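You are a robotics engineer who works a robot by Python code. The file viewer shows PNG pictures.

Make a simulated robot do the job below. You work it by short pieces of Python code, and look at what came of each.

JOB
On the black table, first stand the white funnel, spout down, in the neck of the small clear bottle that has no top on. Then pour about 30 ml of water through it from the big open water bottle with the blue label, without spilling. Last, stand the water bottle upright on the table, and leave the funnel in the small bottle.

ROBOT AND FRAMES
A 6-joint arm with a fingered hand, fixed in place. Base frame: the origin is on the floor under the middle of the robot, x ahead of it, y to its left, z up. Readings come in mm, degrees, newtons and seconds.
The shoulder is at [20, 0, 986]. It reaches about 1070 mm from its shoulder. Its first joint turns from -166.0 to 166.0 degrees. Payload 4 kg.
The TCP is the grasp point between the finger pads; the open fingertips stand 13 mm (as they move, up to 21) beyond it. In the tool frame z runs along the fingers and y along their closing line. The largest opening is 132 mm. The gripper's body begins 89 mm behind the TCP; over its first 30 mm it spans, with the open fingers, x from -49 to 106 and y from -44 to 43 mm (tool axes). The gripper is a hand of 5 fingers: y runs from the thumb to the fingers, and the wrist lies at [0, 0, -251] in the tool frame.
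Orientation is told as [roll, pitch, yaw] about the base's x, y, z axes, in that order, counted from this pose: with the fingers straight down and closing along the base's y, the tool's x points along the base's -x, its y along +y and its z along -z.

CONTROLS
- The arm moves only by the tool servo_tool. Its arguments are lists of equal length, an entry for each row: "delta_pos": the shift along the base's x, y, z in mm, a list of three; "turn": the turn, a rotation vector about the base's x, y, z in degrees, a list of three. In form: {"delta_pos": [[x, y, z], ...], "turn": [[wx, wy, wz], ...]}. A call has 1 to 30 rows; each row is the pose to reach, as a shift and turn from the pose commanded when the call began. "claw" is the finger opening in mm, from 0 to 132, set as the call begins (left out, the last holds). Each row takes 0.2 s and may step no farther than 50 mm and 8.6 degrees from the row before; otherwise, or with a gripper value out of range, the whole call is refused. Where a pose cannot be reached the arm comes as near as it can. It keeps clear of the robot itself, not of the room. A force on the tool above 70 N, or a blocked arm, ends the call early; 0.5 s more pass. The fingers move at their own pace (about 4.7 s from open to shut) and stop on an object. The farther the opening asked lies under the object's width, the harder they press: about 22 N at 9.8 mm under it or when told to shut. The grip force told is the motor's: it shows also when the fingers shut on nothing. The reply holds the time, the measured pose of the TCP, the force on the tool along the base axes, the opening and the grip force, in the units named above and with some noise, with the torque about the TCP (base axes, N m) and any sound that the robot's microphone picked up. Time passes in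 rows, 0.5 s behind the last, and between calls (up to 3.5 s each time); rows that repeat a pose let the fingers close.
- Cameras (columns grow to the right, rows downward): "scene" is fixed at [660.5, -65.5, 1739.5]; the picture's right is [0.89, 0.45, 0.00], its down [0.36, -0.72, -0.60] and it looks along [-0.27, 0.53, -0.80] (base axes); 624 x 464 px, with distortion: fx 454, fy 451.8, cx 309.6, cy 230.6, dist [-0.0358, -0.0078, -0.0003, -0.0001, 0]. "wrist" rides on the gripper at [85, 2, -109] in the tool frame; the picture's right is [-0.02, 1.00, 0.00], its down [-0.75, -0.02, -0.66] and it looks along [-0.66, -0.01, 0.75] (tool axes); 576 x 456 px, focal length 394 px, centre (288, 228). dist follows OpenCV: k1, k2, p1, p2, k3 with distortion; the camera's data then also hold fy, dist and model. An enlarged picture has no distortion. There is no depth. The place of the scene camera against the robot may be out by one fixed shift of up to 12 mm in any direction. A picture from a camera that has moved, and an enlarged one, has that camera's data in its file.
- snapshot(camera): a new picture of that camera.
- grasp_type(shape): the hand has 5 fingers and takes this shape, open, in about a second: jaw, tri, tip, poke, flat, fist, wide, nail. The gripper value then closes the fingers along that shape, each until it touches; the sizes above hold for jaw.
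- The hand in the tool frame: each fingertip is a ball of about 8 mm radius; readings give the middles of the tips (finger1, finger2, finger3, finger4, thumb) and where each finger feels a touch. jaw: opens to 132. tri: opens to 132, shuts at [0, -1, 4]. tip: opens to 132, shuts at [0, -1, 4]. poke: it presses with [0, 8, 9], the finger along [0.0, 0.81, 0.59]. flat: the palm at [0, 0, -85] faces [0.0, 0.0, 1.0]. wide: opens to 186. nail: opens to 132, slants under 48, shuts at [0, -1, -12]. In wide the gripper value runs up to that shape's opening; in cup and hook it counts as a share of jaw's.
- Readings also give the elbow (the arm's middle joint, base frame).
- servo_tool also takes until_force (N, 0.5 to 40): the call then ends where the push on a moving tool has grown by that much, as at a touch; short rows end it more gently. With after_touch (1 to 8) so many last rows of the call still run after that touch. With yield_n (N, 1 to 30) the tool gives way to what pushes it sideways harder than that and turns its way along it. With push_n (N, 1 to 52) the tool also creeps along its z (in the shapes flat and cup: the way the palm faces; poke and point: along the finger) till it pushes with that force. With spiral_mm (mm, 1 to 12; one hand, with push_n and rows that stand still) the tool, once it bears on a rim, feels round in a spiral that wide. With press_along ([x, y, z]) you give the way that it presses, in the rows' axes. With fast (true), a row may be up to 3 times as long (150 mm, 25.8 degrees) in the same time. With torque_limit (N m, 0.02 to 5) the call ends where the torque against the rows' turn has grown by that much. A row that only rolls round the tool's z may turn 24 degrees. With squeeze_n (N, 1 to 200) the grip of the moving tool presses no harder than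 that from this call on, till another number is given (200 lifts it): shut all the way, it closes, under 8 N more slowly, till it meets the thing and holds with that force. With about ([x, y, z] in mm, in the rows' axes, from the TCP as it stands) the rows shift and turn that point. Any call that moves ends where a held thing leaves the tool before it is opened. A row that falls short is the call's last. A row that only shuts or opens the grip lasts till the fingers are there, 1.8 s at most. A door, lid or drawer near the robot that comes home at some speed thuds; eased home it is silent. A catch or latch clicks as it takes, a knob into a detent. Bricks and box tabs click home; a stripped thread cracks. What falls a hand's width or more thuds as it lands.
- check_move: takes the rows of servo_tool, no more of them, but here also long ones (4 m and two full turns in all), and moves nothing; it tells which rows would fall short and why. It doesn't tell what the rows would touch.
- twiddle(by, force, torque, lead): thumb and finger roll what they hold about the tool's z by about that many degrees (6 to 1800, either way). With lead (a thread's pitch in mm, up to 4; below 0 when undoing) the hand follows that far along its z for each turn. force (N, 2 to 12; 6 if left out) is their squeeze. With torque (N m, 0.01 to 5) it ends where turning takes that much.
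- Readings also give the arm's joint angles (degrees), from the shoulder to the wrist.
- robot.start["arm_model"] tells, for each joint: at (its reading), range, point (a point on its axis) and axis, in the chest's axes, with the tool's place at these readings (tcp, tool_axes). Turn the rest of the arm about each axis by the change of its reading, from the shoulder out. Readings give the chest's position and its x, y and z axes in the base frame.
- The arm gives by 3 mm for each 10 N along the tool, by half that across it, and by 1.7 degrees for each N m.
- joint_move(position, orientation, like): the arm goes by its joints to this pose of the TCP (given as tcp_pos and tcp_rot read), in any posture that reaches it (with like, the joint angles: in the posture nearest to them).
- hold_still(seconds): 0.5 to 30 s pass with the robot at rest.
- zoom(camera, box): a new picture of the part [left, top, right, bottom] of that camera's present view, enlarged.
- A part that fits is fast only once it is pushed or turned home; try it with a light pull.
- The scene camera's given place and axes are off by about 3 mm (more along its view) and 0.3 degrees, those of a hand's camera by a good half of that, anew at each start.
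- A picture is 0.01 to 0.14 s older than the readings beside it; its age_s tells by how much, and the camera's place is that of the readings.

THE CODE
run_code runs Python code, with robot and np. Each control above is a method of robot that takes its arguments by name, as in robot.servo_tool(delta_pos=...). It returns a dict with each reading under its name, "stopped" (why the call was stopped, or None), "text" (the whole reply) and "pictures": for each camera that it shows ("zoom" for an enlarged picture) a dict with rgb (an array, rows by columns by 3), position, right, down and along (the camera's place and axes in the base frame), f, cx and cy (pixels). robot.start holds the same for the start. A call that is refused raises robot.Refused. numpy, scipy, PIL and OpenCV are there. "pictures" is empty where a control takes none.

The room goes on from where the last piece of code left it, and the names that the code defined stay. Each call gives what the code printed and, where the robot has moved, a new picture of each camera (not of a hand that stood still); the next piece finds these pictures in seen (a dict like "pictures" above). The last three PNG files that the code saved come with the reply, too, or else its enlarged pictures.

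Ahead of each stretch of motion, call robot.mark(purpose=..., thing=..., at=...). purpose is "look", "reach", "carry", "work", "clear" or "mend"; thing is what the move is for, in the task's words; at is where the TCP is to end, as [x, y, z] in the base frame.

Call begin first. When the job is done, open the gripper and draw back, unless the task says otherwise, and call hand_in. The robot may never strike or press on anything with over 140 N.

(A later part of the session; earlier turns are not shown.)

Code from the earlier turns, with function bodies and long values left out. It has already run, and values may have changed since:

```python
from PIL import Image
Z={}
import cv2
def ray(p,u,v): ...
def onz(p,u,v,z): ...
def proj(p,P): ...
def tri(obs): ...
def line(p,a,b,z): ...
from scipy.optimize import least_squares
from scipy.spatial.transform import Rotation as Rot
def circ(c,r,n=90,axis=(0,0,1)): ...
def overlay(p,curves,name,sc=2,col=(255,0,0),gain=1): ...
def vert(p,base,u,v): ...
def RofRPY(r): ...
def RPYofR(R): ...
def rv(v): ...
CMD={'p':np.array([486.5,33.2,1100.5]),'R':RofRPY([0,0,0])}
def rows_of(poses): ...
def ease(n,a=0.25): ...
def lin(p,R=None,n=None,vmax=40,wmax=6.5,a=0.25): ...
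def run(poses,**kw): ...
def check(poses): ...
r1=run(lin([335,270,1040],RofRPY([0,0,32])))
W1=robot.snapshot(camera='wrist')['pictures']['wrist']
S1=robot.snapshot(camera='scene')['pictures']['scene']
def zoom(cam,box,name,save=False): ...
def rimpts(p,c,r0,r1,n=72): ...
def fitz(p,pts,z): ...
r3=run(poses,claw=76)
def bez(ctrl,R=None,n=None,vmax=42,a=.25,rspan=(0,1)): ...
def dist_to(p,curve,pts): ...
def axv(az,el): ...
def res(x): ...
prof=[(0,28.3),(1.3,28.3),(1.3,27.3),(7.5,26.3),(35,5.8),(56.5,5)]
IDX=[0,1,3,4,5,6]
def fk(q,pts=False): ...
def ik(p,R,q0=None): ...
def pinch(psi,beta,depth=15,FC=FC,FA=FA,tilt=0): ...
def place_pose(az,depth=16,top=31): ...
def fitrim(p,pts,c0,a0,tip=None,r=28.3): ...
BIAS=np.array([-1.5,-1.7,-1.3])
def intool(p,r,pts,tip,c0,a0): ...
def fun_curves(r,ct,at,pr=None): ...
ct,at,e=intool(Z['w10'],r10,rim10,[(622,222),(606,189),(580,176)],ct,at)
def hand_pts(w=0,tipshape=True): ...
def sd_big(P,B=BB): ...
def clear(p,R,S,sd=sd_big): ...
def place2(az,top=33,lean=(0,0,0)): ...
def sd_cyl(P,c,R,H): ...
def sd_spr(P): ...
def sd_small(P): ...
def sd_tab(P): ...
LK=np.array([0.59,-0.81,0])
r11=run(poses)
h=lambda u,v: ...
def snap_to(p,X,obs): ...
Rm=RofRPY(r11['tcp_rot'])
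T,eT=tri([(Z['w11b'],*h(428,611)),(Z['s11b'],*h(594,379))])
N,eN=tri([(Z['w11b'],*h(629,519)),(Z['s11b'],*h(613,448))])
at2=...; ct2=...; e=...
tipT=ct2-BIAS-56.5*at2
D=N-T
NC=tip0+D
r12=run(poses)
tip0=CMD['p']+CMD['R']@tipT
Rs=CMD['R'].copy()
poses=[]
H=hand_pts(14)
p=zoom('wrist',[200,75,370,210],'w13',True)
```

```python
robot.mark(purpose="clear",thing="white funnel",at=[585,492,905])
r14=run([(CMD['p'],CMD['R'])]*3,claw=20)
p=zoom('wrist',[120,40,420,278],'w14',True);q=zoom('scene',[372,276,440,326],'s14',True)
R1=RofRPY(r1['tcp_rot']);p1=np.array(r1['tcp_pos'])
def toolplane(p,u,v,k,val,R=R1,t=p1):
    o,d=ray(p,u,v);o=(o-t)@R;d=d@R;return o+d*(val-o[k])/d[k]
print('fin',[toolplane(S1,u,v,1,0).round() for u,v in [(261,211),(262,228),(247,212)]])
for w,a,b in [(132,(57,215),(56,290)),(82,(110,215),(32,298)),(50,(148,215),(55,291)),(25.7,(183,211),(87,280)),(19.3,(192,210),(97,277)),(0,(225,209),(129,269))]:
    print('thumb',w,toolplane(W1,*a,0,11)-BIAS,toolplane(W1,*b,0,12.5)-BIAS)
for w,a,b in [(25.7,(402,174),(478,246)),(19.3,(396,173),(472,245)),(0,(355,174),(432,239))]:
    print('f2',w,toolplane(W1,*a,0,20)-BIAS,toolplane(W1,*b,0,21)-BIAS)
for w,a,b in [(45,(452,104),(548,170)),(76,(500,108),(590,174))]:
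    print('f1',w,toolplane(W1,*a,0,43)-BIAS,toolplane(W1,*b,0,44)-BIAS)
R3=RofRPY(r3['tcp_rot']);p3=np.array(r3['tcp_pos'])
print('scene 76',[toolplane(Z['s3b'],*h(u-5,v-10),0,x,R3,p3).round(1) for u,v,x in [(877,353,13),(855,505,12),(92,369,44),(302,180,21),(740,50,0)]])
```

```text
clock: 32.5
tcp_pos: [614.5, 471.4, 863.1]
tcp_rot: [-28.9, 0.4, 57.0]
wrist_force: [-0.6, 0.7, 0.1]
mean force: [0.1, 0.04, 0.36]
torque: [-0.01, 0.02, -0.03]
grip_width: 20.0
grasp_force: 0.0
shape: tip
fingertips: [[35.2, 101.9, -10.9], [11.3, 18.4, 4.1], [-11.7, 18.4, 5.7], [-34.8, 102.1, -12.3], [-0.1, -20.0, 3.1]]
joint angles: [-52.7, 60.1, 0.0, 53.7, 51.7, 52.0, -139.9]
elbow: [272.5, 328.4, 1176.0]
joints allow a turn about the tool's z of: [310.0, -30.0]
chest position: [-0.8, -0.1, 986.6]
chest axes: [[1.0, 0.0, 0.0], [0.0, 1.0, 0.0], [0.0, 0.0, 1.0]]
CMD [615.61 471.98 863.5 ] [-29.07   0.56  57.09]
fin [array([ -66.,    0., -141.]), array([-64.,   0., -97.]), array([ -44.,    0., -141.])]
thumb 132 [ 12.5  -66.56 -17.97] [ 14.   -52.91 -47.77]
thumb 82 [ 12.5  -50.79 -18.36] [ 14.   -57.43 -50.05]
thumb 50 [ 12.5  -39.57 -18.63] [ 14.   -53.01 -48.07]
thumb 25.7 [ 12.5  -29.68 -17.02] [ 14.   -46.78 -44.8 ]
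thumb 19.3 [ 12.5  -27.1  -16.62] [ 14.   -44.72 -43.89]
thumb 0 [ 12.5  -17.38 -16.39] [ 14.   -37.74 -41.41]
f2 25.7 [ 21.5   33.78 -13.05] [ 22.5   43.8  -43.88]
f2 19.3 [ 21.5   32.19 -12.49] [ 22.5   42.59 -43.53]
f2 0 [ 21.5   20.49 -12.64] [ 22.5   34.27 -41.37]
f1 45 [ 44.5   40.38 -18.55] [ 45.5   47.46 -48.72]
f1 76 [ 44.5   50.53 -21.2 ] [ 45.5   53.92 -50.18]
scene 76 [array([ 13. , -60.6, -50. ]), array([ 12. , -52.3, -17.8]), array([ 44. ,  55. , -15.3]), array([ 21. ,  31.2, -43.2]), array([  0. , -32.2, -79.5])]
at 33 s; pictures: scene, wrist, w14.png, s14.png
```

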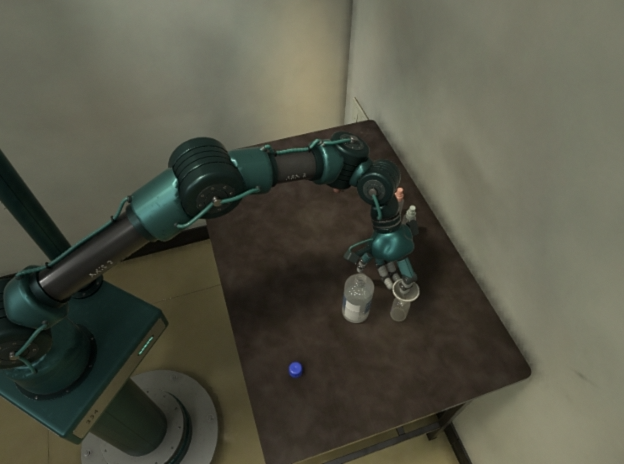

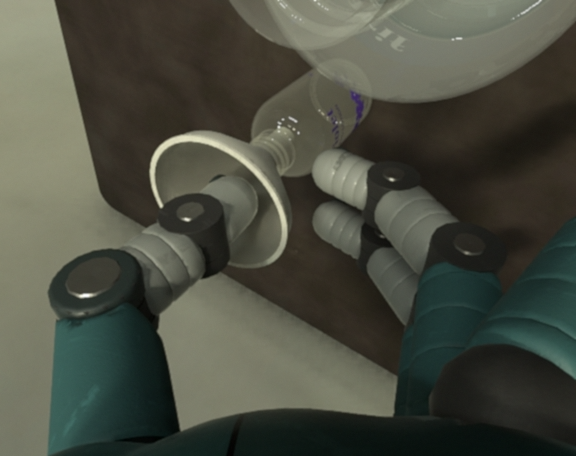

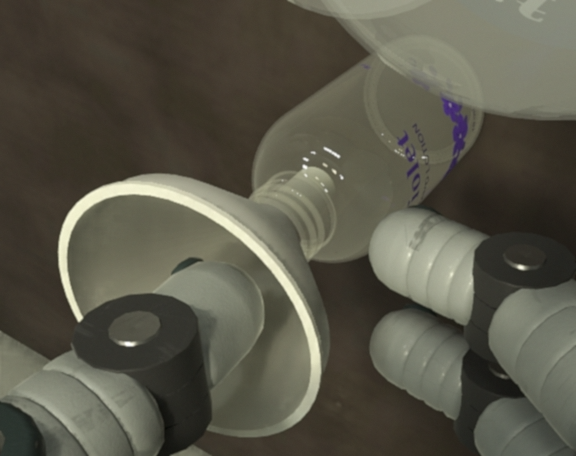

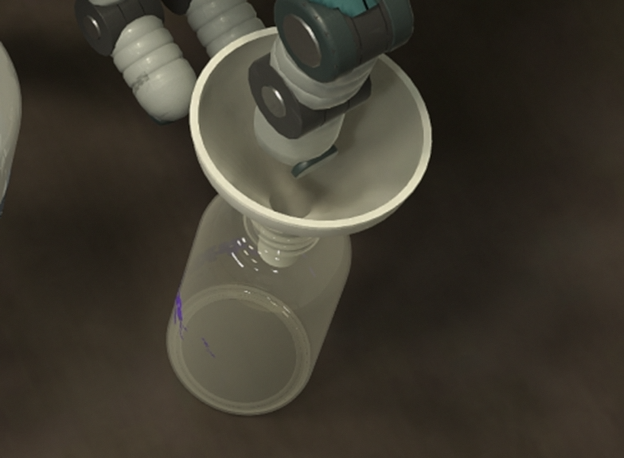

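```python
def sil(p,base,axis,profile):
    # outline points of a body of revolution
    im=np.zeros((p['rgb'].shape[0]*2,p['rgb'].shape[1]*2),np.uint8);prev=None
    for z,r in profile:
        q=((proj(p,circ(base+np.array(axis)*z,r,60,axis))+.5)*2-.5)
        if prev is not None: cv2.fillConvexPoly(im,cv2.convexHull((np.vstack([prev,q])*16).astype(np.int32)),255,shift=4)
        prev=q
    return cv2.findContours(im,cv2.RETR_EXTERNAL,cv2.CHAIN_APPROX_NONE)[0][0][:,0]
def overlay2(p,base,axis,profile,curves,name,gain=1.2):
    overlay(p,curves,name,gain=gain);im=np.array(Image.open(name+'.png'))
    for a in sil(p,base,axis,profile)[::10]: cv2.circle(im,(int(a[0]),int(a[1])),1,(0,255,255),-1)
    Image.fromarray(im).save(name+'.png')
def bigprof(R=31.7,z0=112,z1=134,rn=11,H=157):
    t=np.linspace(0,np.pi/2,12)
    return [(0,R-5),(2,R-1.5),(6,R)]+[(z0+(z1-z0)*np.sin(a),rn+(R-rn)*np.cos(a)) for a in t]+[(H,11.5)]
bs=onz(Z['big2'],318.5,73,760+157);print(bs);bs[2]=760
bw=onz(Z['w1b'],288.5,408.5,763+157);print(bw);bw[2]=763
for p_,b_,n_ in ((Z['big2'],bs,'a'),(Z['w1b'],bw,'b')):
    overlay2(p_,b_,[0,0,1],bigprof(),[circ(b_+[0,0,157],11.5),circ(b_+[0,0,134],11),circ(b_+[0,0,70],31)],n_)
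```

```text
[538.76 417.85 917.  ]
[539.79 416.22 920.  ]
at 33 s; pictures: a.png, b.png
```

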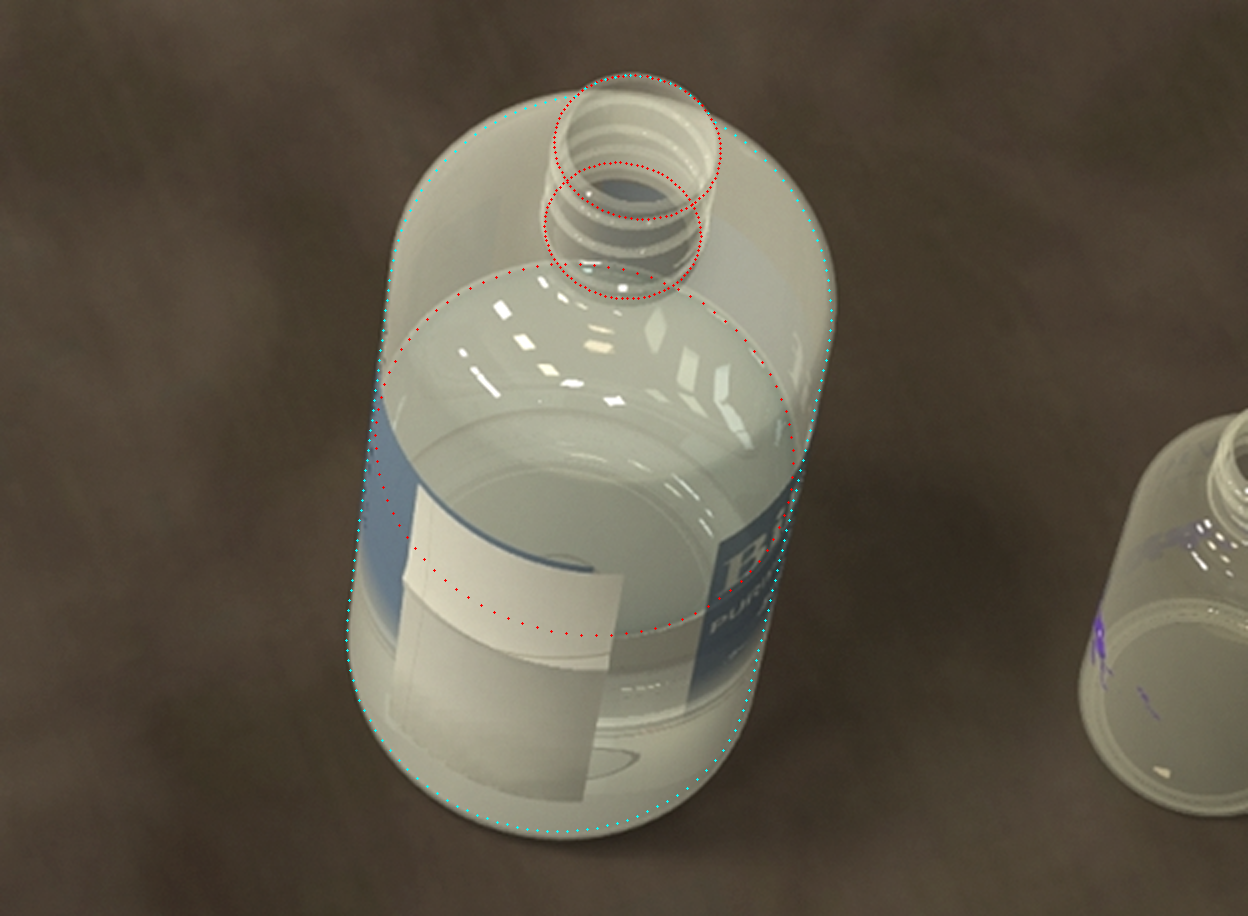

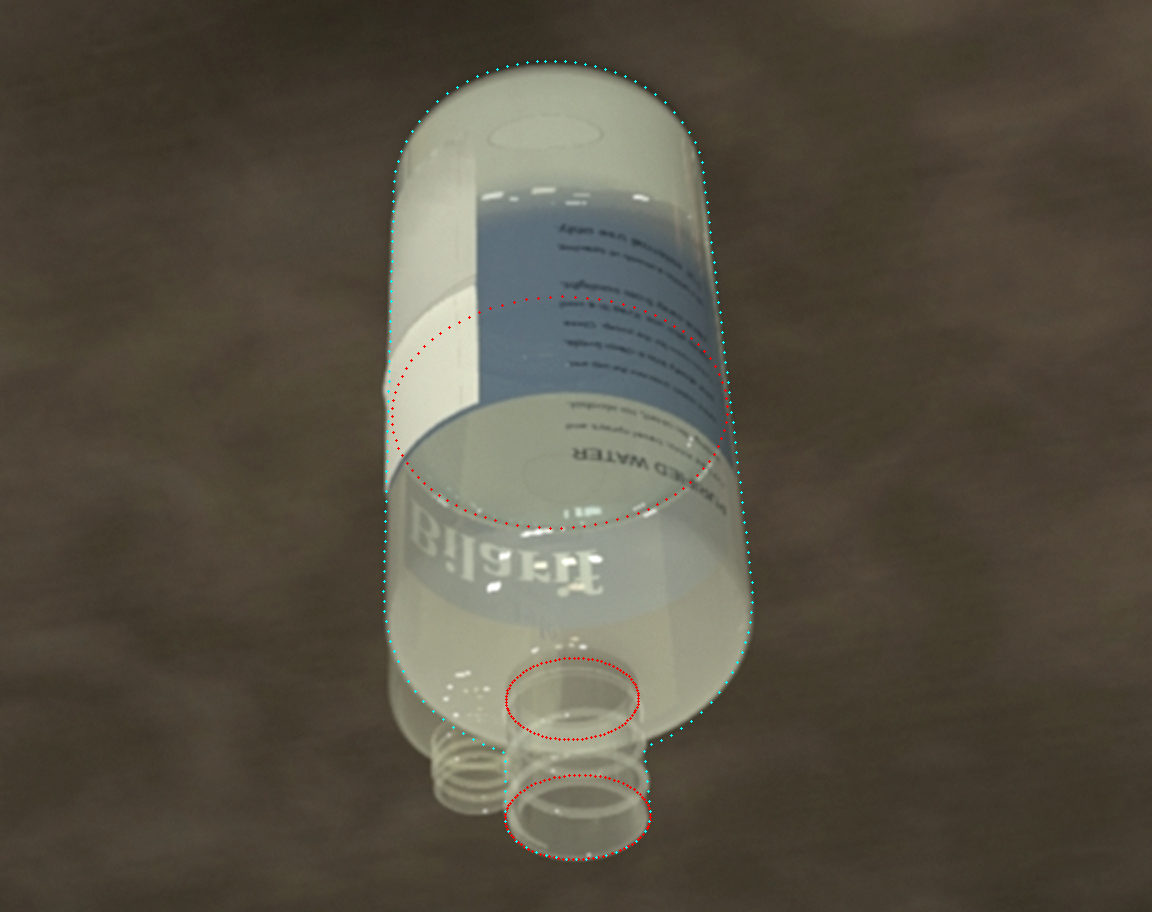

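```python
pr=np.array(bigprof(R=31,z0=112,z1=132,rn=10,H=157));pr[-1,1]=10
zs=np.arange(1.25,157,.5);rs_=np.interp(zs,pr[:,0],pr[:,1])
def Vup(hh): return (np.pi*rs_**2*(zs<hh)).sum()*.5/1000
def Vret(th,head=0):
    t=np.radians(th)
    u=(-10*np.sin(t)+(157-zs)*np.cos(t)+head)/np.sin(t)
    k=np.clip(u/rs_,-1,1)
    return (rs_**2*(np.pi-np.arccos(k)+k*np.sqrt(1-k*k))).sum()*.5/1000
print(Vup(69),Vup(157));print([(t,round(Vret(t)),round(Vret(t,2))) for t in range(74,90)])
def side(az,roll=0,pitch=0):
    z=axv(az,0);x=np.array([0,0,1.]);R=np.c_[x,np.cross(z,x),z]
    R=rv(z*roll)@R
    return rv(R[:,0]*-pitch)@R
BB=np.array([538.5,418.5,760.]);AZB=np.degrees(np.arctan2(BB[1],BB[0]-20));print(AZB)
Rb=side(AZB);pb=BB+[0,0,79]-Rb@[0,1,-45]
for back in (0,30,60,90,110):
    print(back,ik(pb-back*Rb[:,2],Rb,np.array([-39,55,130,0,-90,90])))
FT=np.array([631.6,460,841.5+32.7]);LIP=np.array([78,11,-45.])
for az in (38,41,44,47,50):
  for pitch in (0,15,25):
    R=side(az,84,pitch);d=R[:,0]*[1,1,0];d/=np.linalg.norm(d);p=FT-8*d+[0,0,14]-R@LIP
    q,e=ik(p,R,np.array([-44,50,110,0,-60,165]));print(az,pitch,R[:,2],p.round(),q.round(),round(e,1))
```

```text
204.27757080392936 387.29043944883705
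[(74, 303, 315), (75, 294, 308), (76, 284, 298), (77, 273, 288), (78, 262, 277), (79, 250, 266), (80, 238, 254), (81, 225, 242), (82, 213, 229), (83, 200, 216), (84, 187, 204), (85, 174, 191), (86, 162, 178), (87, 149, 165), (88, 136, 152), (89, 124, 140)]
38.90824732075649
0 (array([-38.86,  57.75, 120.1 ,  -0.91, -87.84,  89.08]), np.float64(3.9403344399189975e-13))
30 (array([-38.92,  57.3 , 125.09,  -0.6 , -92.39,  89.4 ]), np.float64(1.3032587239750252e-12))
60 (array([-38.95,  57.18, 129.93,  -0.46, -97.1 ,  89.55]), np.float64(6.1605838579038705e-12))
90 (array([ -38.97,   57.41,  134.62,   -0.38, -102.03,   89.63]), np.float64(6.143205968434744e-13))
110 (array([ -38.99,   57.8 ,  137.67,   -0.34, -105.47,   89.67]), np.float64(8.400406661874254e-13))
38 0 [ 0.79  0.62 -0.  ] [614. 556. 891.] [-42.  56. 104.  -1. -69. 172.] 26.4
38 15 [ 0.78  0.57 -0.26] [615. 556. 879.] [-42.  50. 103.  -1. -49. 172.] 35.8
38 25 [ 0.74  0.52 -0.42] [615. 555. 871.] [-42.  48. 101.   0. -34. 172.] 41.5
41 0 [0.75 0.66 0.  ] [609. 555. 891.] [-43.  55. 105.  -2. -70. 172.] 12.6
41 15 [ 0.75  0.61 -0.26] [610. 555. 879.] [-42.  50. 104.  -1. -49. 172.] 22.1
41 25 [ 0.71  0.56 -0.42] [610. 554. 871.] [-42.  48. 102.  -0. -34. 172.] 27.9
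44 0 [0.72 0.69 0.  ] [604. 554. 891.] [-43.  55. 105.  -4. -70. 170.] 0.0
44 15 [ 0.71  0.65 -0.26] [606. 554. 879.] [-43.  50. 105.  -2. -50. 172.] 8.3
44 25 [ 0.68  0.6  -0.42] [605. 552. 871.] [-43.  47. 102.  -1. -35. 172.] 14.1
47 0 [ 0.68  0.73 -0.  ] [599. 552. 891.] [-38.  56. 106. -26. -70. 150.] 0.0
47 15 [ 0.68  0.69 -0.26] [601. 552. 879.] [-42.  49. 106.  -5. -50. 169.] 0.0
47 25 [ 0.65  0.63 -0.42] [601. 551. 871.] [-43.  47. 103.  -1. -35. 172.] 0.3
50 0 [0.64 0.77 0.  ] [594. 550. 891.] [-35.  57. 105. -42. -67. 135.] 0.0
50 15 [ 0.64  0.72 -0.26] [596. 550. 879.] [-40.  49. 106. -13. -50. 161.] 0.0
50 25 [ 0.62  0.67 -0.42] [596. 549. 871.] [-41.  47. 104.  -7. -36. 167.] 0.0
at 33 s; pictures: none, as the robot has not moved
```

```python
from scipy.interpolate import CubicSpline,PchipInterpolator
def sd_fun(P):
    r=np.linalg.norm(P[:,:2]-FT[:2],axis=1);z=P[:,2]-FT[2]
    Q=np.array([(rr,-d) for d,rr in prof]);Q=np.vstack([np.linspace(Q[i],Q[i+1],15) for i in range(len(Q)-1)])
    return np.hypot(r[:,None]-Q[:,0],z[:,None]-Q[:,1]).min(1)
def retime(dense,vmax=42,wmax=8.0,a=.2,n=None):
    s_=[0]
    for (p,R),(p2,R2) in zip(dense[:-1],dense[1:]):
        s_.append(s_[-1]+((np.linalg.norm(p2-p)/vmax)**4+(np.degrees(Rot.from_matrix(R2@R.T).magnitude())/wmax)**4)**.25)
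    s_=np.array(s_)
    if n is None:
        n=3
        while np.diff(np.r_[0,ease(n,a)]).max()*s_[-1]>1:n+=1
    out=[]
    for e in ease(n,a):
        x=np.interp(e*s_[-1],s_,np.arange(len(s_)));i=min(int(x),len(s_)-2);f=x-i
        (p,R),(p2,R2)=dense[i],dense[i+1]
        out.append((p+(p2-p)*f,rv(Rot.from_matrix(R2@R.T).as_rotvec(degrees=True)*f)@R))
    return out
def report(poses,S,q,fs):
    for p,R in poses:
        q,e=ik(p,R,q);print(p.round(),q.round(),round(e,1),[float(clear(p,R,S,f)[0]) for f in fs])
    return q
q0,_=ik(CMD['p'],CMD['R'],np.array(r14['joint angles'])[IDX])
Rr=rv(LK*9)@CMD['R'];prr=CMD['p']-45*CMD['R'][:,2]
qa,_=ik(prr,Rr,q0)
pre=pb-85*Rb[:,2]+[0,0,22];qf,_=ik(pre,Rb,np.array([-39,55,130,0,-95,90]))
print(q0,qa,qf)
K=np.array([q0,qa,[-55,41,72,24,33,-92],[-50,31,98,5,-15,-25],[-42,40,125,0,-70,50],qf])
sp=PchipInterpolator([0,.07,.25,.52,.82,1],K)
tt=np.linspace(0,1,300);dense=[fk(sp(t)) for t in tt]
k=75
P1=retime(dense[:k+1],vmax=30,wmax=7,a=.3);P2=retime(dense[k:],a=.15)
q=report(P1,hand_pts(20),q0,(sd_big,sd_fun,sd_spr,sd_tab));print()
q=report(P2,hand_pts(132,False),q,(sd_big,sd_fun,sd_spr,sd_tab))
```

```text
[ -52.75   60.41   53.05   52.37   52.23 -140.68] [ -54.81   51.78   66.59   45.51   42.12 -127.22] [-38.96  54.06 135.09  -0.42 -99.15  89.58]
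[613. 473. 870.] [ -53.   59.   56.   51.   50. -139.] 0.0 [18.4, 5.4, 109.5, 55.6]
[603. 476. 885.] [ -54.   55.   62.   49.   46. -133.] 0.0 [22.5, 8.3, 107.1, 65.9]
[598. 485. 905.] [ -55.   52.   67.   45.   42. -127.] 0.0 [35.9, 21.1, 94.4, 82.8]
[597. 500. 924.] [ -55.   49.   68.   42.   40. -121.] 0.0 [55.0, 39.3, 77.3, 101.9]
[594. 517. 942.] [ -55.   47.   69.   38.   39. -116.] 0.0 [76.8, 62.0, 68.7, 121.3]
[590. 534. 959.] [ -55.   45.   70.   34.   37. -110.] 0.0 [94.9, 86.4, 72.8, 140.4]
[584. 551. 974.] [ -55.   44.   70.   31.   36. -104.] 0.0 [110.8, 107.3, 88.0, 159.0]
[577. 566. 989.] [-55.  42.  71.  27.  35. -98.] 0.0 [126.6, 126.6, 102.4, 177.2]
[573. 576. 999.] [-55.  41.  72.  25.  34. -94.] 0.0 [137.7, 139.5, 105.5, 190.2]
[ 571.  579. 1002.] [-55.  41.  72.  24.  33. -92.] 0.0 [141.5, 143.8, 107.3, 194.9]

[ 570.  582. 1005.] [-55.  41.  72.  23.  32. -90.] 0.0 [136.9, 133.3, 109.2, 198.8]
[ 568.  588. 1013.] [-55.  40.  73.  22.  30. -86.] 0.0 [140.0, 138.0, 114.8, 209.5]
[ 565.  595. 1023.] [-55.  38.  75.  19.  27. -80.] 0.0 [143.8, 143.5, 124.9, 225.0]
[ 564.  601. 1033.] [-54.  37.  78.  16.  22. -72.] 0.0 [146.9, 147.8, 138.8, 242.7]
[ 562.  605. 1043.] [-54.  35.  81.  14.  17. -65.] 0.0 [148.5, 150.2, 154.0, 253.3]
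[ 561.  607. 1050.] [-53.  34.  84.  12.  11. -58.] 0.0 [148.4, 151.0, 169.4, 252.0]
[ 560.  608. 1056.] [-52.  33.  87.  10.   5. -51.] 0.0 [146.4, 150.5, 184.1, 249.3]
[ 559.  606. 1060.] [-52.  32.  90.   8.  -0. -44.] 0.0 [142.1, 149.0, 180.2, 245.2]
[ 557.  603. 1062.] [-51.  31.  93.   7.  -6. -37.] 0.0 [136.5, 146.5, 174.6, 239.7]
[ 557.  599. 1062.] [-50.  31.  96.   6. -11. -30.] 0.0 [129.9, 142.7, 168.2, 232.6]
[ 556.  593. 1058.] [-50.  31.  99.   5. -17. -23.] 0.0 [122.2, 137.3, 160.8, 223.4]
[ 557.  586. 1052.] [-49.  31. 102.   4. -22. -15.] 0.0 [113.5, 130.7, 153.2, 212.3]
[ 557.  577. 1043.] [-48.  32. 104.   3. -27.  -8.] 0.0 [104.6, 123.6, 146.3, 200.2]
[ 557.  567. 1032.] [-48.  32. 107.   3. -32.  -1.] 0.0 [96.2, 116.8, 140.8, 187.8]
[ 557.  556. 1021.] [-47.  33. 110.   2. -38.   6.] 0.0 [88.7, 110.8, 137.3, 175.7]
[ 556.  543. 1008.] [-46.  34. 112.   2. -43.  13.] 0.0 [73.2, 106.0, 136.1, 164.4]
[555. 530. 996.] [-45.  35. 115.   1. -48.  20.] 0.0 [57.1, 102.7, 137.3, 154.2]
[553. 516. 984.] [-44.  36. 118.   1. -53.  27.] 0.0 [45.2, 100.7, 140.7, 145.6]
[551. 502. 973.] [-44.  37. 120.   0. -59.  35.] 0.0 [39.8, 100.2, 146.0, 138.9]
[548. 488. 962.] [-43.  38. 122.   0. -64.  42.] 0.0 [40.2, 100.8, 152.9, 134.2]
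[544. 474. 953.] [-42.  40. 125.   0. -69.  49.] 0.0 [38.7, 92.4, 160.8, 132.0]
[540. 460. 943.] [-41.  41. 127.  -0. -75.  56.] 0.0 [34.1, 78.3, 169.7, 129.7]
[535. 446. 928.] [-41.  44. 129.  -0. -80.  64.] 0.0 [35.7, 67.4, 180.0, 114.2]
[528. 431. 910.] [-40.  46. 131.  -0. -86.  71.] 0.0 [25.9, 66.2, 192.1, 96.6]
[521. 417. 892.] [-40.  49. 133.  -0. -91.  78.] 0.0 [24.4, 77.7, 205.6, 79.0]
[514. 405. 875.] [-39.  52. 134.  -0. -95.  84.] 0.0 [30.0, 90.3, 218.1, 64.5]
[509. 397. 865.] [-39.  53. 135.  -0. -98.  88.] 0.0 [35.5, 99.7, 227.0, 55.2]
[507. 394. 861.] [-39.  54. 135.  -0. -99.  90.] 0.0 [38.1, 103.2, 230.1, 52.0]
at 33 s; pictures: none, as the robot has not moved
```

```python
K=np.array([q0,qa,[-55,43,76,24,30,-92],[-50,35.5,103,5,-17,-25],[-42.5,43,128,0,-72,50],qf])
sp=PchipInterpolator([0,.07,.25,.52,.82,1],K)
dense=[fk(sp(t)) for t in tt]
P1=retime(dense[:k+1],vmax=30,wmax=7,a=.3);P2=retime(dense[k:],a=.15)
q=report(P1,hand_pts(20),q0,(sd_big,sd_fun,sd_spr,sd_tab));print()
q=report(P2,hand_pts(132,False),q,(sd_big,sd_fun,sd_spr,sd_tab))
check(P1+P2[:12]);
```

```text
[613. 473. 870.] [ -53.   59.   55.   51.   51. -139.] 0.0 [18.8, 5.0, 109.0, 56.3]
[604. 477. 887.] [ -54.   55.   62.   49.   46. -133.] 0.0 [23.9, 8.4, 105.4, 68.5]
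[597. 486. 905.] [ -55.   51.   67.   45.   42. -126.] 0.0 [36.8, 21.7, 93.5, 83.1]
[595. 501. 919.] [ -55.   49.   70.   41.   39. -119.] 0.0 [53.6, 37.8, 75.5, 96.4]
[589. 519. 929.] [ -55.   47.   71.   36.   37. -113.] 0.0 [71.8, 55.5, 62.4, 109.6]
[583. 537. 938.] [ -55.   46.   73.   32.   35. -106.] 0.0 [83.0, 70.8, 59.2, 121.2]
[575. 554. 945.] [-55.  44.  74.  28.  33. -99.] 0.0 [95.3, 85.9, 64.6, 131.9]
[569. 564. 949.] [-55.  43.  75.  25.  31. -94.] 0.0 [104.5, 95.8, 69.5, 139.2]
[567. 567. 950.] [-55.  43.  76.  24.  30. -92.] 0.0 [107.7, 98.8, 71.8, 141.6]

[565. 570. 951.] [-55.  43.  77.  23.  29. -90.] 0.0 [99.5, 81.8, 71.3, 143.6]
[562. 575. 953.] [-55.  42.  78.  21.  27. -86.] 0.0 [98.1, 81.4, 74.3, 148.7]
[558. 582. 956.] [-55.  41.  81.  19.  23. -79.] 0.0 [95.4, 80.2, 77.1, 156.5]
[555. 587. 958.] [-54.  40.  84.  16.  18. -71.] 0.0 [91.4, 78.2, 81.4, 166.1]
[552. 590. 960.] [-54.  39.  87.  14.  12. -64.] 0.0 [85.7, 76.0, 85.9, 173.9]
[549. 591. 962.] [-53.  38.  90.  11.   7. -56.] 0.0 [79.9, 74.1, 92.5, 166.9]
[547. 591. 963.] [-52.  37.  93.  10.   1. -49.] 0.0 [74.6, 73.0, 100.4, 159.5]
[545. 589. 964.] [-52.  36.  96.   8.  -4. -42.] 0.0 [70.2, 72.9, 108.8, 152.0]
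[543. 585. 964.] [-51.  36.  99.   7.  -9. -35.] 0.0 [67.1, 73.7, 117.0, 144.4]
[542. 580. 963.] [-50.  36. 102.   5. -14. -28.] 0.0 [61.7, 75.4, 124.4, 136.4]
[541. 574. 960.] [-50.  36. 104.   5. -20. -21.] 0.0 [56.9, 77.6, 130.6, 127.8]
[540. 567. 955.] [-49.  36. 107.   4. -25. -14.] 0.0 [53.0, 80.8, 135.8, 118.5]
[539. 558. 949.] [-48.  36. 110.   3. -30.  -7.] 0.0 [50.6, 84.9, 140.0, 109.2]
[537. 548. 942.] [-48.  37. 112.   3. -35.  -0.] 0.0 [47.0, 89.9, 143.0, 100.4]
[536. 537. 935.] [-47.  37. 115.   2. -40.   7.] 0.0 [40.2, 95.4, 146.9, 92.7]
[534. 526. 928.] [-46.  38. 117.   2. -45.  14.] 0.0 [39.1, 100.8, 151.5, 86.3]
[532. 514. 922.] [-45.  39. 120.   1. -51.  21.] 0.0 [35.3, 94.0, 156.5, 81.7]
[530. 501. 916.] [-45.  40. 122.   1. -56.  28.] 0.0 [29.2, 80.1, 161.9, 79.0]
[528. 488. 911.] [-44.  41. 124.   0. -61.  35.] 0.0 [19.0, 68.1, 167.5, 78.5]
[526. 476. 908.] [-43.  42. 126.   0. -66.  42.] 0.0 [13.1, 59.3, 173.2, 80.3]
[524. 464. 905.] [-43.  43. 128.   0. -71.  49.] 0.0 [14.0, 55.6, 178.7, 84.6]
[523. 452. 903.] [-42.  44. 129.  -0. -76.  56.] 0.0 [14.2, 56.3, 184.7, 89.5]
[520. 439. 897.] [-41.  46. 131.  -0. -81.  64.] 0.0 [14.9, 61.2, 192.5, 88.0]
[517. 426. 888.] [-41.  48. 132.  -0. -87.  71.] 0.0 [16.1, 71.4, 201.8, 78.2]
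[513. 414. 878.] [-40.  50. 134.  -0. -91.  78.] 0.0 [21.6, 82.4, 212.1, 67.9]
[510. 403. 869.] [-39.  52. 134.  -0. -96.  84.] 0.0 [28.8, 93.4, 221.4, 59.4]
[508. 397. 863.] [-39.  54. 135.  -0. -98.  88.] 0.0 [35.6, 100.5, 227.8, 53.9]
[507. 394. 861.] [-39.  54. 135.  -0. -99.  90.] 0.0 [38.1, 103.2, 230.1, 52.0]
every row is in reach
fingertips at the last pose, as now bent (base frame): [[516.0, 632.0, 1036.0], [536.0, 585.0, 964.0], [555.0, 572.0, 970.0], [570.0, 592.0, 1055.0], [540.0, 557.0, 936.0]]
at 33 s; pictures: scene, wrist
```

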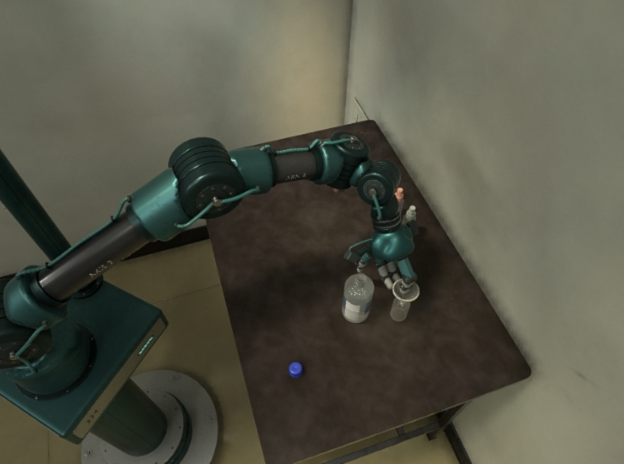

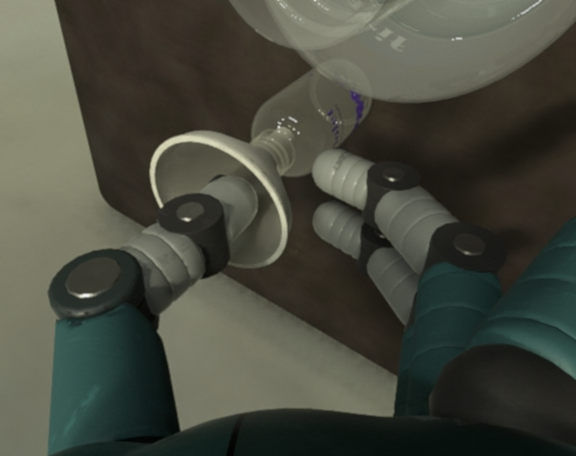

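```python
K=np.array([q0,qa,[-55,42.5,75,24,31,-92],[-50,33.5,101,5,-16,-25],[-42,40,126,0,-70,50],qf])
sp=PchipInterpolator([0,.07,.25,.52,.82,1],K)
dense=[fk(sp(t)) for t in tt]
P1=retime(dense[:k+1],vmax=30,wmax=6.5,a=.35);P2=retime(dense[k:],a=.15)
H=hand_pts(132,False)
print(len(P2),[min(float(clear(p,R,H,f)[0]) for p,R in P2) for f in (sd_big,sd_fun,sd_spr,sd_tab)],np.degrees(Rot.from_matrix(P2[-1][1]@P1[-1][1].T).magnitude()))
robot.mark(purpose="clear",thing="white funnel",at=P1[-1][0].round().tolist())
r15=run(P1)
q=zoom('scene',[372,276,440,326],'s15',True)
```

```text
28 [24.8, 68.5, 81.6, 52.0] 171.44284313234894
clock: 34.9
tcp_pos: [568.2, 568.4, 960.7]
tcp_rot: [-14.2, -32.4, 42.6]
wrist_force: [-0.1, 0.5, -1.1]
torque: [0.02, 0.03, 0.02]
grip_width: 20.0
grasp_force: 0.0
shape: tip
fingertips: [[35.2, 101.9, -10.9], [11.3, 18.4, 4.1], [-11.7, 18.4, 5.7], [-35.6, 103.3, -12.3], [-0.1, -20.0, 3.1]]
joint angles: [-55.0, 42.6, 0.0, 75.0, 24.2, 31.0, -91.9]
elbow: [208.8, 276.4, 1293.9]
joints allow a turn about the tool's z of: [260.0, -80.0]
chest position: [-0.8, -0.1, 986.6]
chest axes: [[1.0, 0.0, 0.0], [0.0, 1.0, 0.0], [0.0, 0.0, 1.0]]
CMD [567.46 570.08 962.55] [-14.03 -32.51  42.72]
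at 35 s; pictures: scene, wrist, s15.png
```

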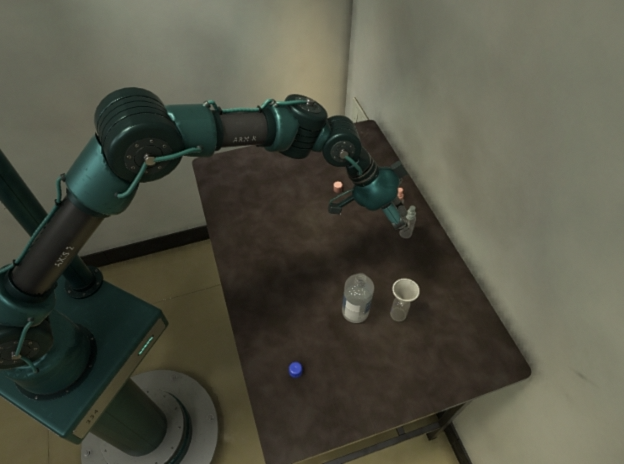

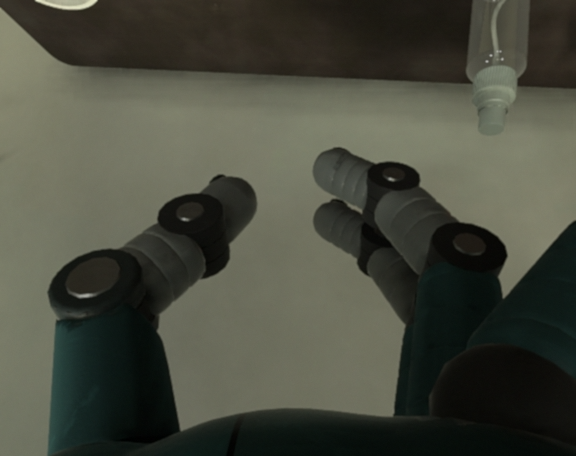

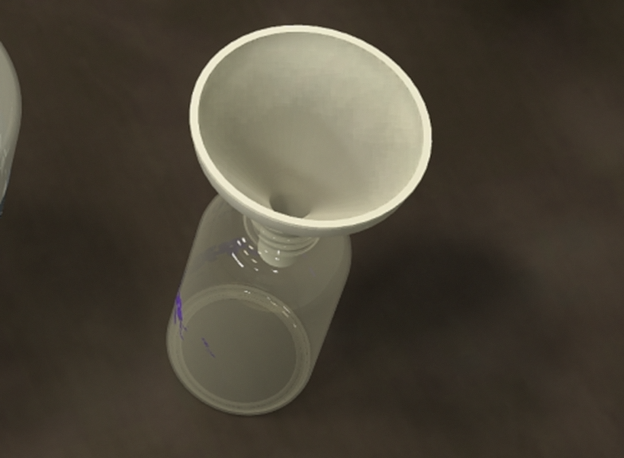

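```python
robot.mark(purpose="reach",thing="big open water bottle",at=pb.round().tolist())
r16=robot.grasp_type(shape='jaw')
c=check(P2)
if 'every row' in c['text']:
    r17=run(P2,claw=132)
    W17=robot.snapshot(camera='wrist')['pictures']['wrist']
    Rm=RofRPY(r17['tcp_rot'])
    overlay(W17,[circ(BB+Rm@BIAS+[0,0,z],r) for z,r in [(0,26.7),(6,31.8),(69,31),(112,31.8)]],'a')
```

```text
would fall short: row 26 (row 26: joint 4 at its end (1 is at the shoulder); short by 18.0 mm and 325.0 degrees; another posture of the arm reaches the last pose)
fingertips at the last pose, as now bent (base frame): [[558.0, 338.0, 895.0], [556.0, 342.0, 872.0], [556.0, 342.0, 848.0], [558.0, 338.0, 825.0], [466.0, 451.0, 860.0]]
at 36 s; pictures: scene, wrist
```

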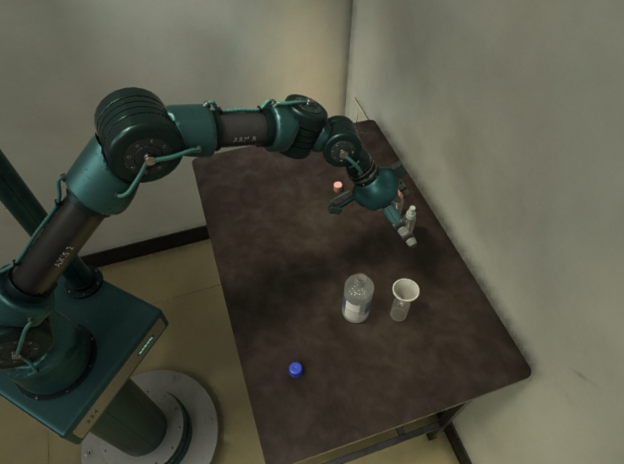

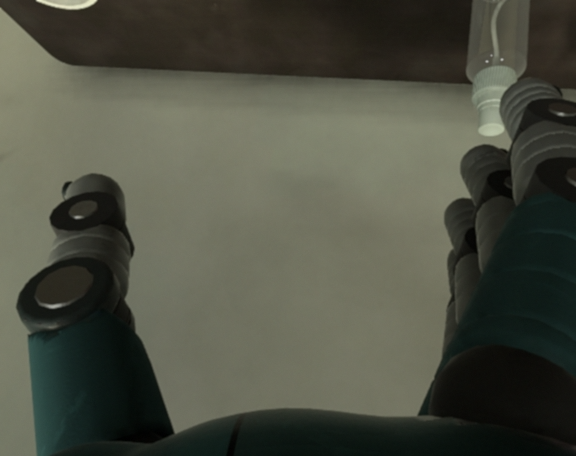

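```python
def rows_of(poses):
    dp=[(np.array(p)-CMD['p']).tolist() for p,R in poses];tu=[];prev=np.zeros(3)
    for p,R in poses:
        w=Rot.from_matrix(R@CMD['R'].T).as_rotvec(degrees=True);n=np.linalg.norm(w)
        if n>1e-6:
            w2=w*(n-360)/n
            if np.linalg.norm(w2-prev)<np.linalg.norm(w-prev): w=w2
        tu.append(w.tolist());prev=w
    return dp,tu
dp,tu=rows_of(P2);print(np.linalg.norm(np.diff(np.vstack([[0,0,0],tu]),axis=0),axis=1))
c=check(P2)
if 'every row' in c['text']:
    try:
        r17=run(P2,claw=132)
        W17=robot.snapshot(camera='wrist')['pictures']['wrist']
        Rm=RofRPY(r17['tcp_rot'])
        overlay(W17,[circ(BB+Rm@BIAS+[0,0,z],r) for z,r in [(0,26.7),(6,31.8),(69,31),(112,31.8)]],'a')
    except robot.Refused as e: print('refused',e)
```

```text
[1.45 4.15 6.29 7.56 7.83 7.84 7.84 7.84 7.84 7.85 7.86 7.86 7.87 7.88 7.88 7.89 7.9  7.92 7.95 7.99 8.06 8.15 8.21 8.24 7.98 6.7  4.48 1.58]
every row is in reach
fingertips at the last pose, as now bent (base frame): [[558.0, 338.0, 895.0], [556.0, 342.0, 872.0], [556.0, 342.0, 848.0], [558.0, 338.0, 825.0], [466.0, 451.0, 860.0]]
clock: 42.0
tcp_pos: [507.4, 392.1, 858.4]
tcp_rot: [-175.2, 89.9, 43.7]
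wrist_force: [0.0, -0.5, 0.7]
torque: [-0.03, 0.0, 0.01]
grip_width: 131.2
grasp_force: 0.1
shape: jaw
fingertips: [[36.4, 73.4, 4.7], [11.7, 73.6, 4.8], [-11.8, 74.8, 5.0], [-34.7, 73.8, 4.2], [0.3, -75.8, 2.8]]
joint angles: [-38.9, 54.5, 0.0, 135.0, 0.2, -99.5, 90.2]
elbow: [326.1, 249.0, 1214.3]
joints allow a turn about the tool's z of: [80.0, -260.0]
chest position: [-0.8, -0.1, 986.6]
chest axes: [[1.0, 0.0, 0.0], [0.0, 1.0, 0.0], [0.0, 0.0, 1.0]]
code42:15: UserWarning: Gimbal lock detected. Setting third angle to zero since it is not possible to uniquely determine all angles.
  r17=run(P2,claw=132)
CMD [506.75 394.16 861.  ] [141.09  90.     0.  ]
at 42 s; pictures: scene, wrist, a.png
```

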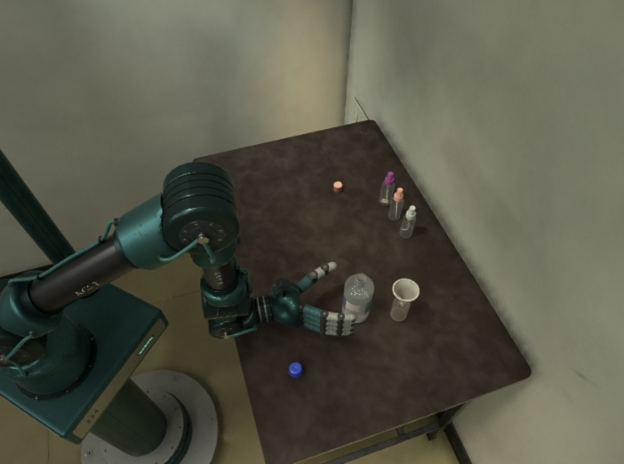

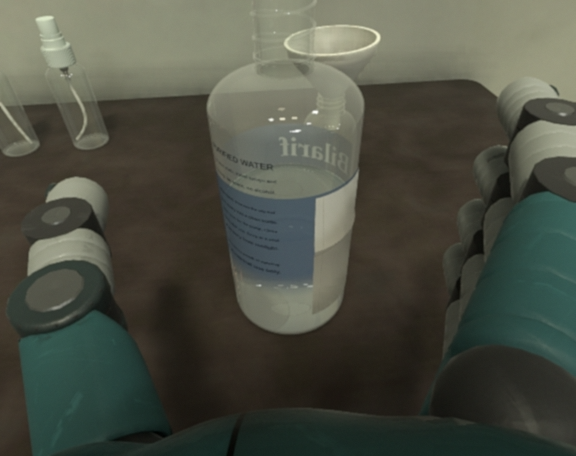

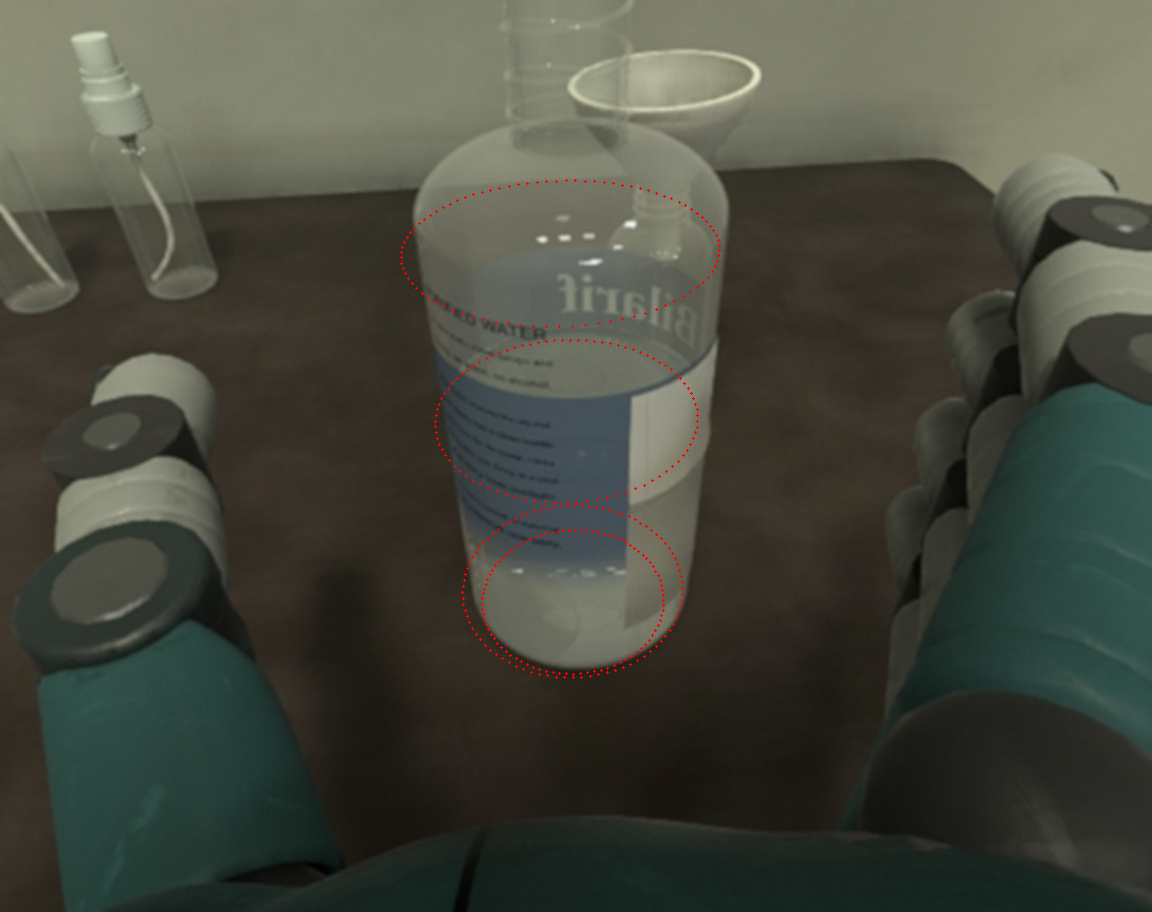

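```python
import warnings;warnings.filterwarnings('ignore')
def sil_res(p,base,axis,profile,pts):
    pr_=np.array(profile);out=[];axis=np.array(axis,float)
    Q=np.vstack([np.linspace(pr_[i],pr_[i+1],30) for i in range(len(pr_)-1)])
    poly=np.vstack([[pr_[0,0],-50],pr_,[pr_[-1,0],-50]]).astype(np.float32)
    for u,v in pts:
        o,d=ray(p,u,v);t0=(base+axis*70-o)@d
        P=o+np.outer(np.arange(t0-110,t0+110,.5),d)-base;z=P@axis;r=np.linalg.norm(P-np.outer(z,axis),axis=1)
        out.append(max(cv2.pointPolygonTest(poly,(float(a),float(b)),True) for a,b in zip(z,r) if b<60))
    return np.array(out)
pts=np.array([h(*a) for a in [(415,215),(729,215),(436,350),(716,345),(470,580),(689,580),(578,668),(510,648),(650,646)]])
f=least_squares(lambda x:sil_res(W17,x,[0,0,1],bigprof(31.8),pts),BB,diff_step=3e-4);print(f.x,f.fun,'corrected',f.x-Rm@BIAS,'tool',(f.x-Rm@BIAS-r17['tcp_pos'])@Rm)
overlay2(W17,f.x,[0,0,1],bigprof(31.8),[circ(f.x+[0,0,69],31)],'a')
p=zoom('wrist',[265,5,400,112],'w17f');overlay(p,[circ(FT+Rm@BIAS,28.3)],'b')
print(W17['position'],np.array(r17['tcp_pos'])+Rm@[85,2,-109])
```

```text
[541.01 419.61 758.45] [-0.12 -0.21  0.71  0.12 -0.25  0.17  0.03 -0.31  0.1 ] corrected [543.09 419.11 759.95] tool [-98.53   1.41  44.56]
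[424.  322.2 942.4] [423.72 321.99 943.21]
at 42 s; pictures: a.png, b.png
```

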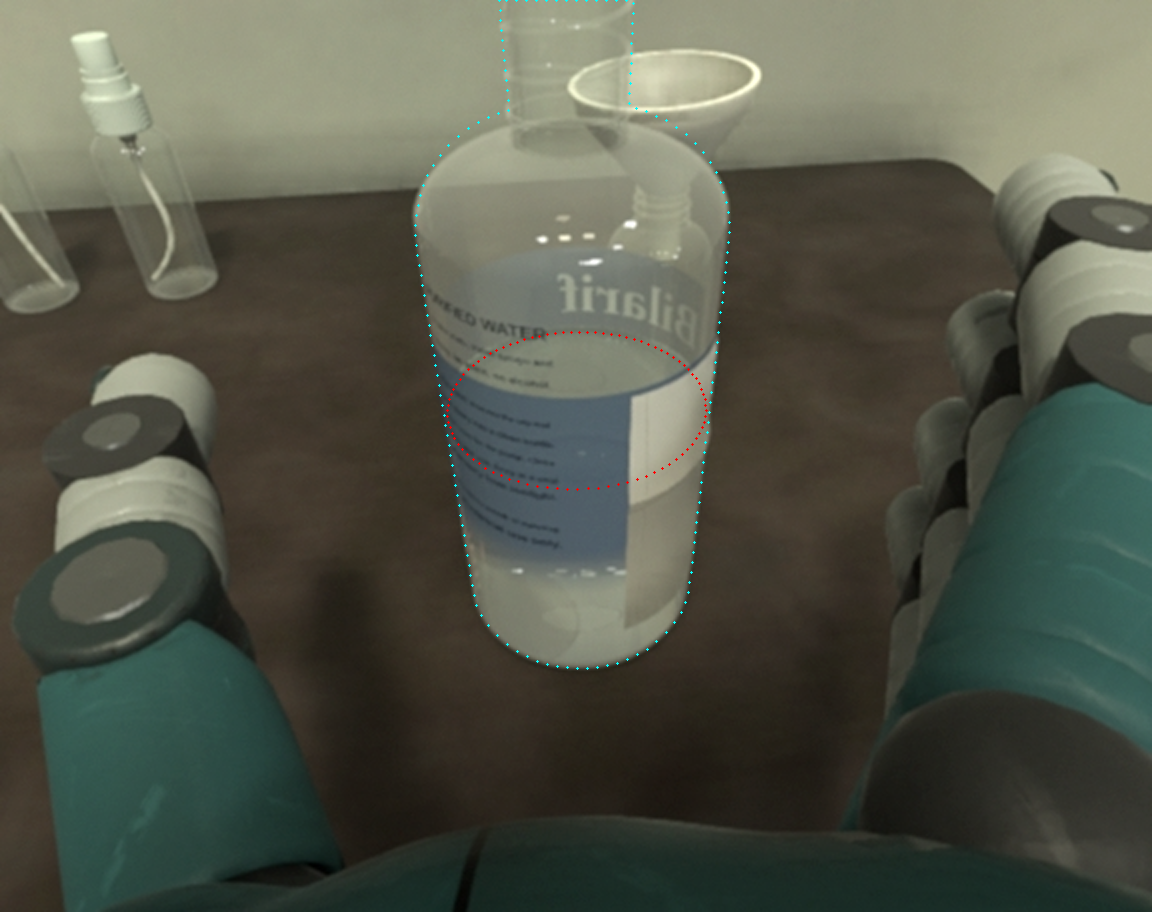

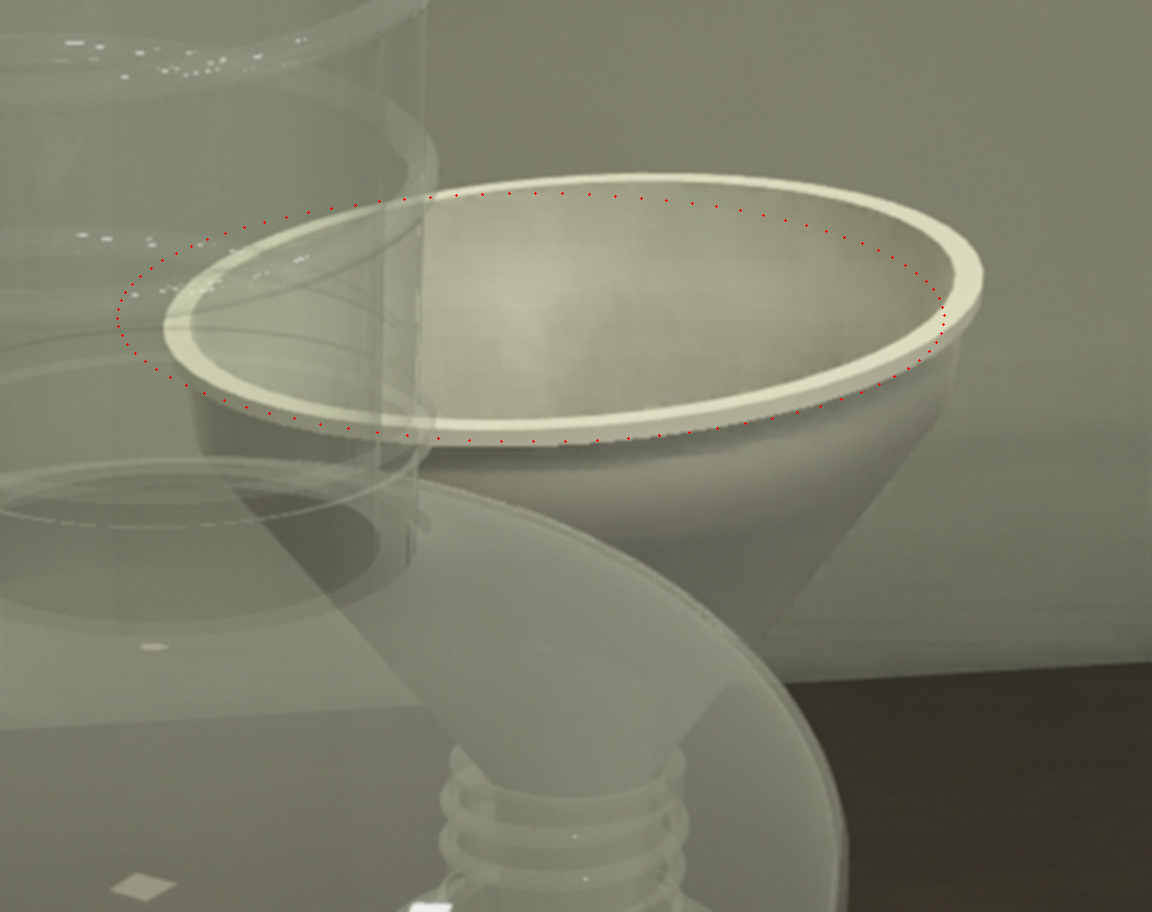

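```python
R=CMD['R'];pb=CMD['p']+R@[-20.5,0,86]
robot.mark(purpose="reach",thing="big open water bottle",at=pb.round().tolist())
r18=run(lin(pb,n=8,a=.4),claw=90)
W18=robot.snapshot(camera='wrist')['pictures']['wrist']
Rm=RofRPY(r18['tcp_rot']);b=np.array(r18['tcp_pos'])+Rm@(np.array([-78,1.4,-41.5])+BIAS)
overlay(W18,[circ(b+[0,0,z],r) for z,r in [(6,31.8),(69,31),(96,31.8),(112,31.8)]],'a')
q=zoom('scene',[290,235,440,345],'s18',True)
```

```text
clock: 44.1
tcp_pos: [574.0, 448.5, 839.5]
tcp_rot: [106.6, 90.0, -34.5]
wrist_force: [0.4, -0.1, -0.6]
torque: [0.03, -0.04, 0.02]
grip_width: 89.2
grasp_force: 0.0
shape: jaw
fingertips: [[34.5, 53.9, 4.9], [11.9, 52.7, 5.2], [-12.1, 53.3, 5.2], [-35.3, 52.3, 4.8], [-0.2, -55.0, 3.4]]
joint angles: [-38.9, 57.7, 0.0, 119.9, -1.2, -87.6, 88.7]
elbow: [335.7, 255.7, 1194.3]
joints allow a turn about the tool's z of: [90.0, -270.0]
chest position: [-0.8, -0.1, 986.6]
chest axes: [[1.0, 0.0, 0.0], [0.0, 1.0, 0.0], [0.0, 0.0, 1.0]]
CMD [573.67 448.17 840.5 ] [141.09  90.     0.  ]
at 44 s; pictures: scene, wrist, a.png, s18.png
```

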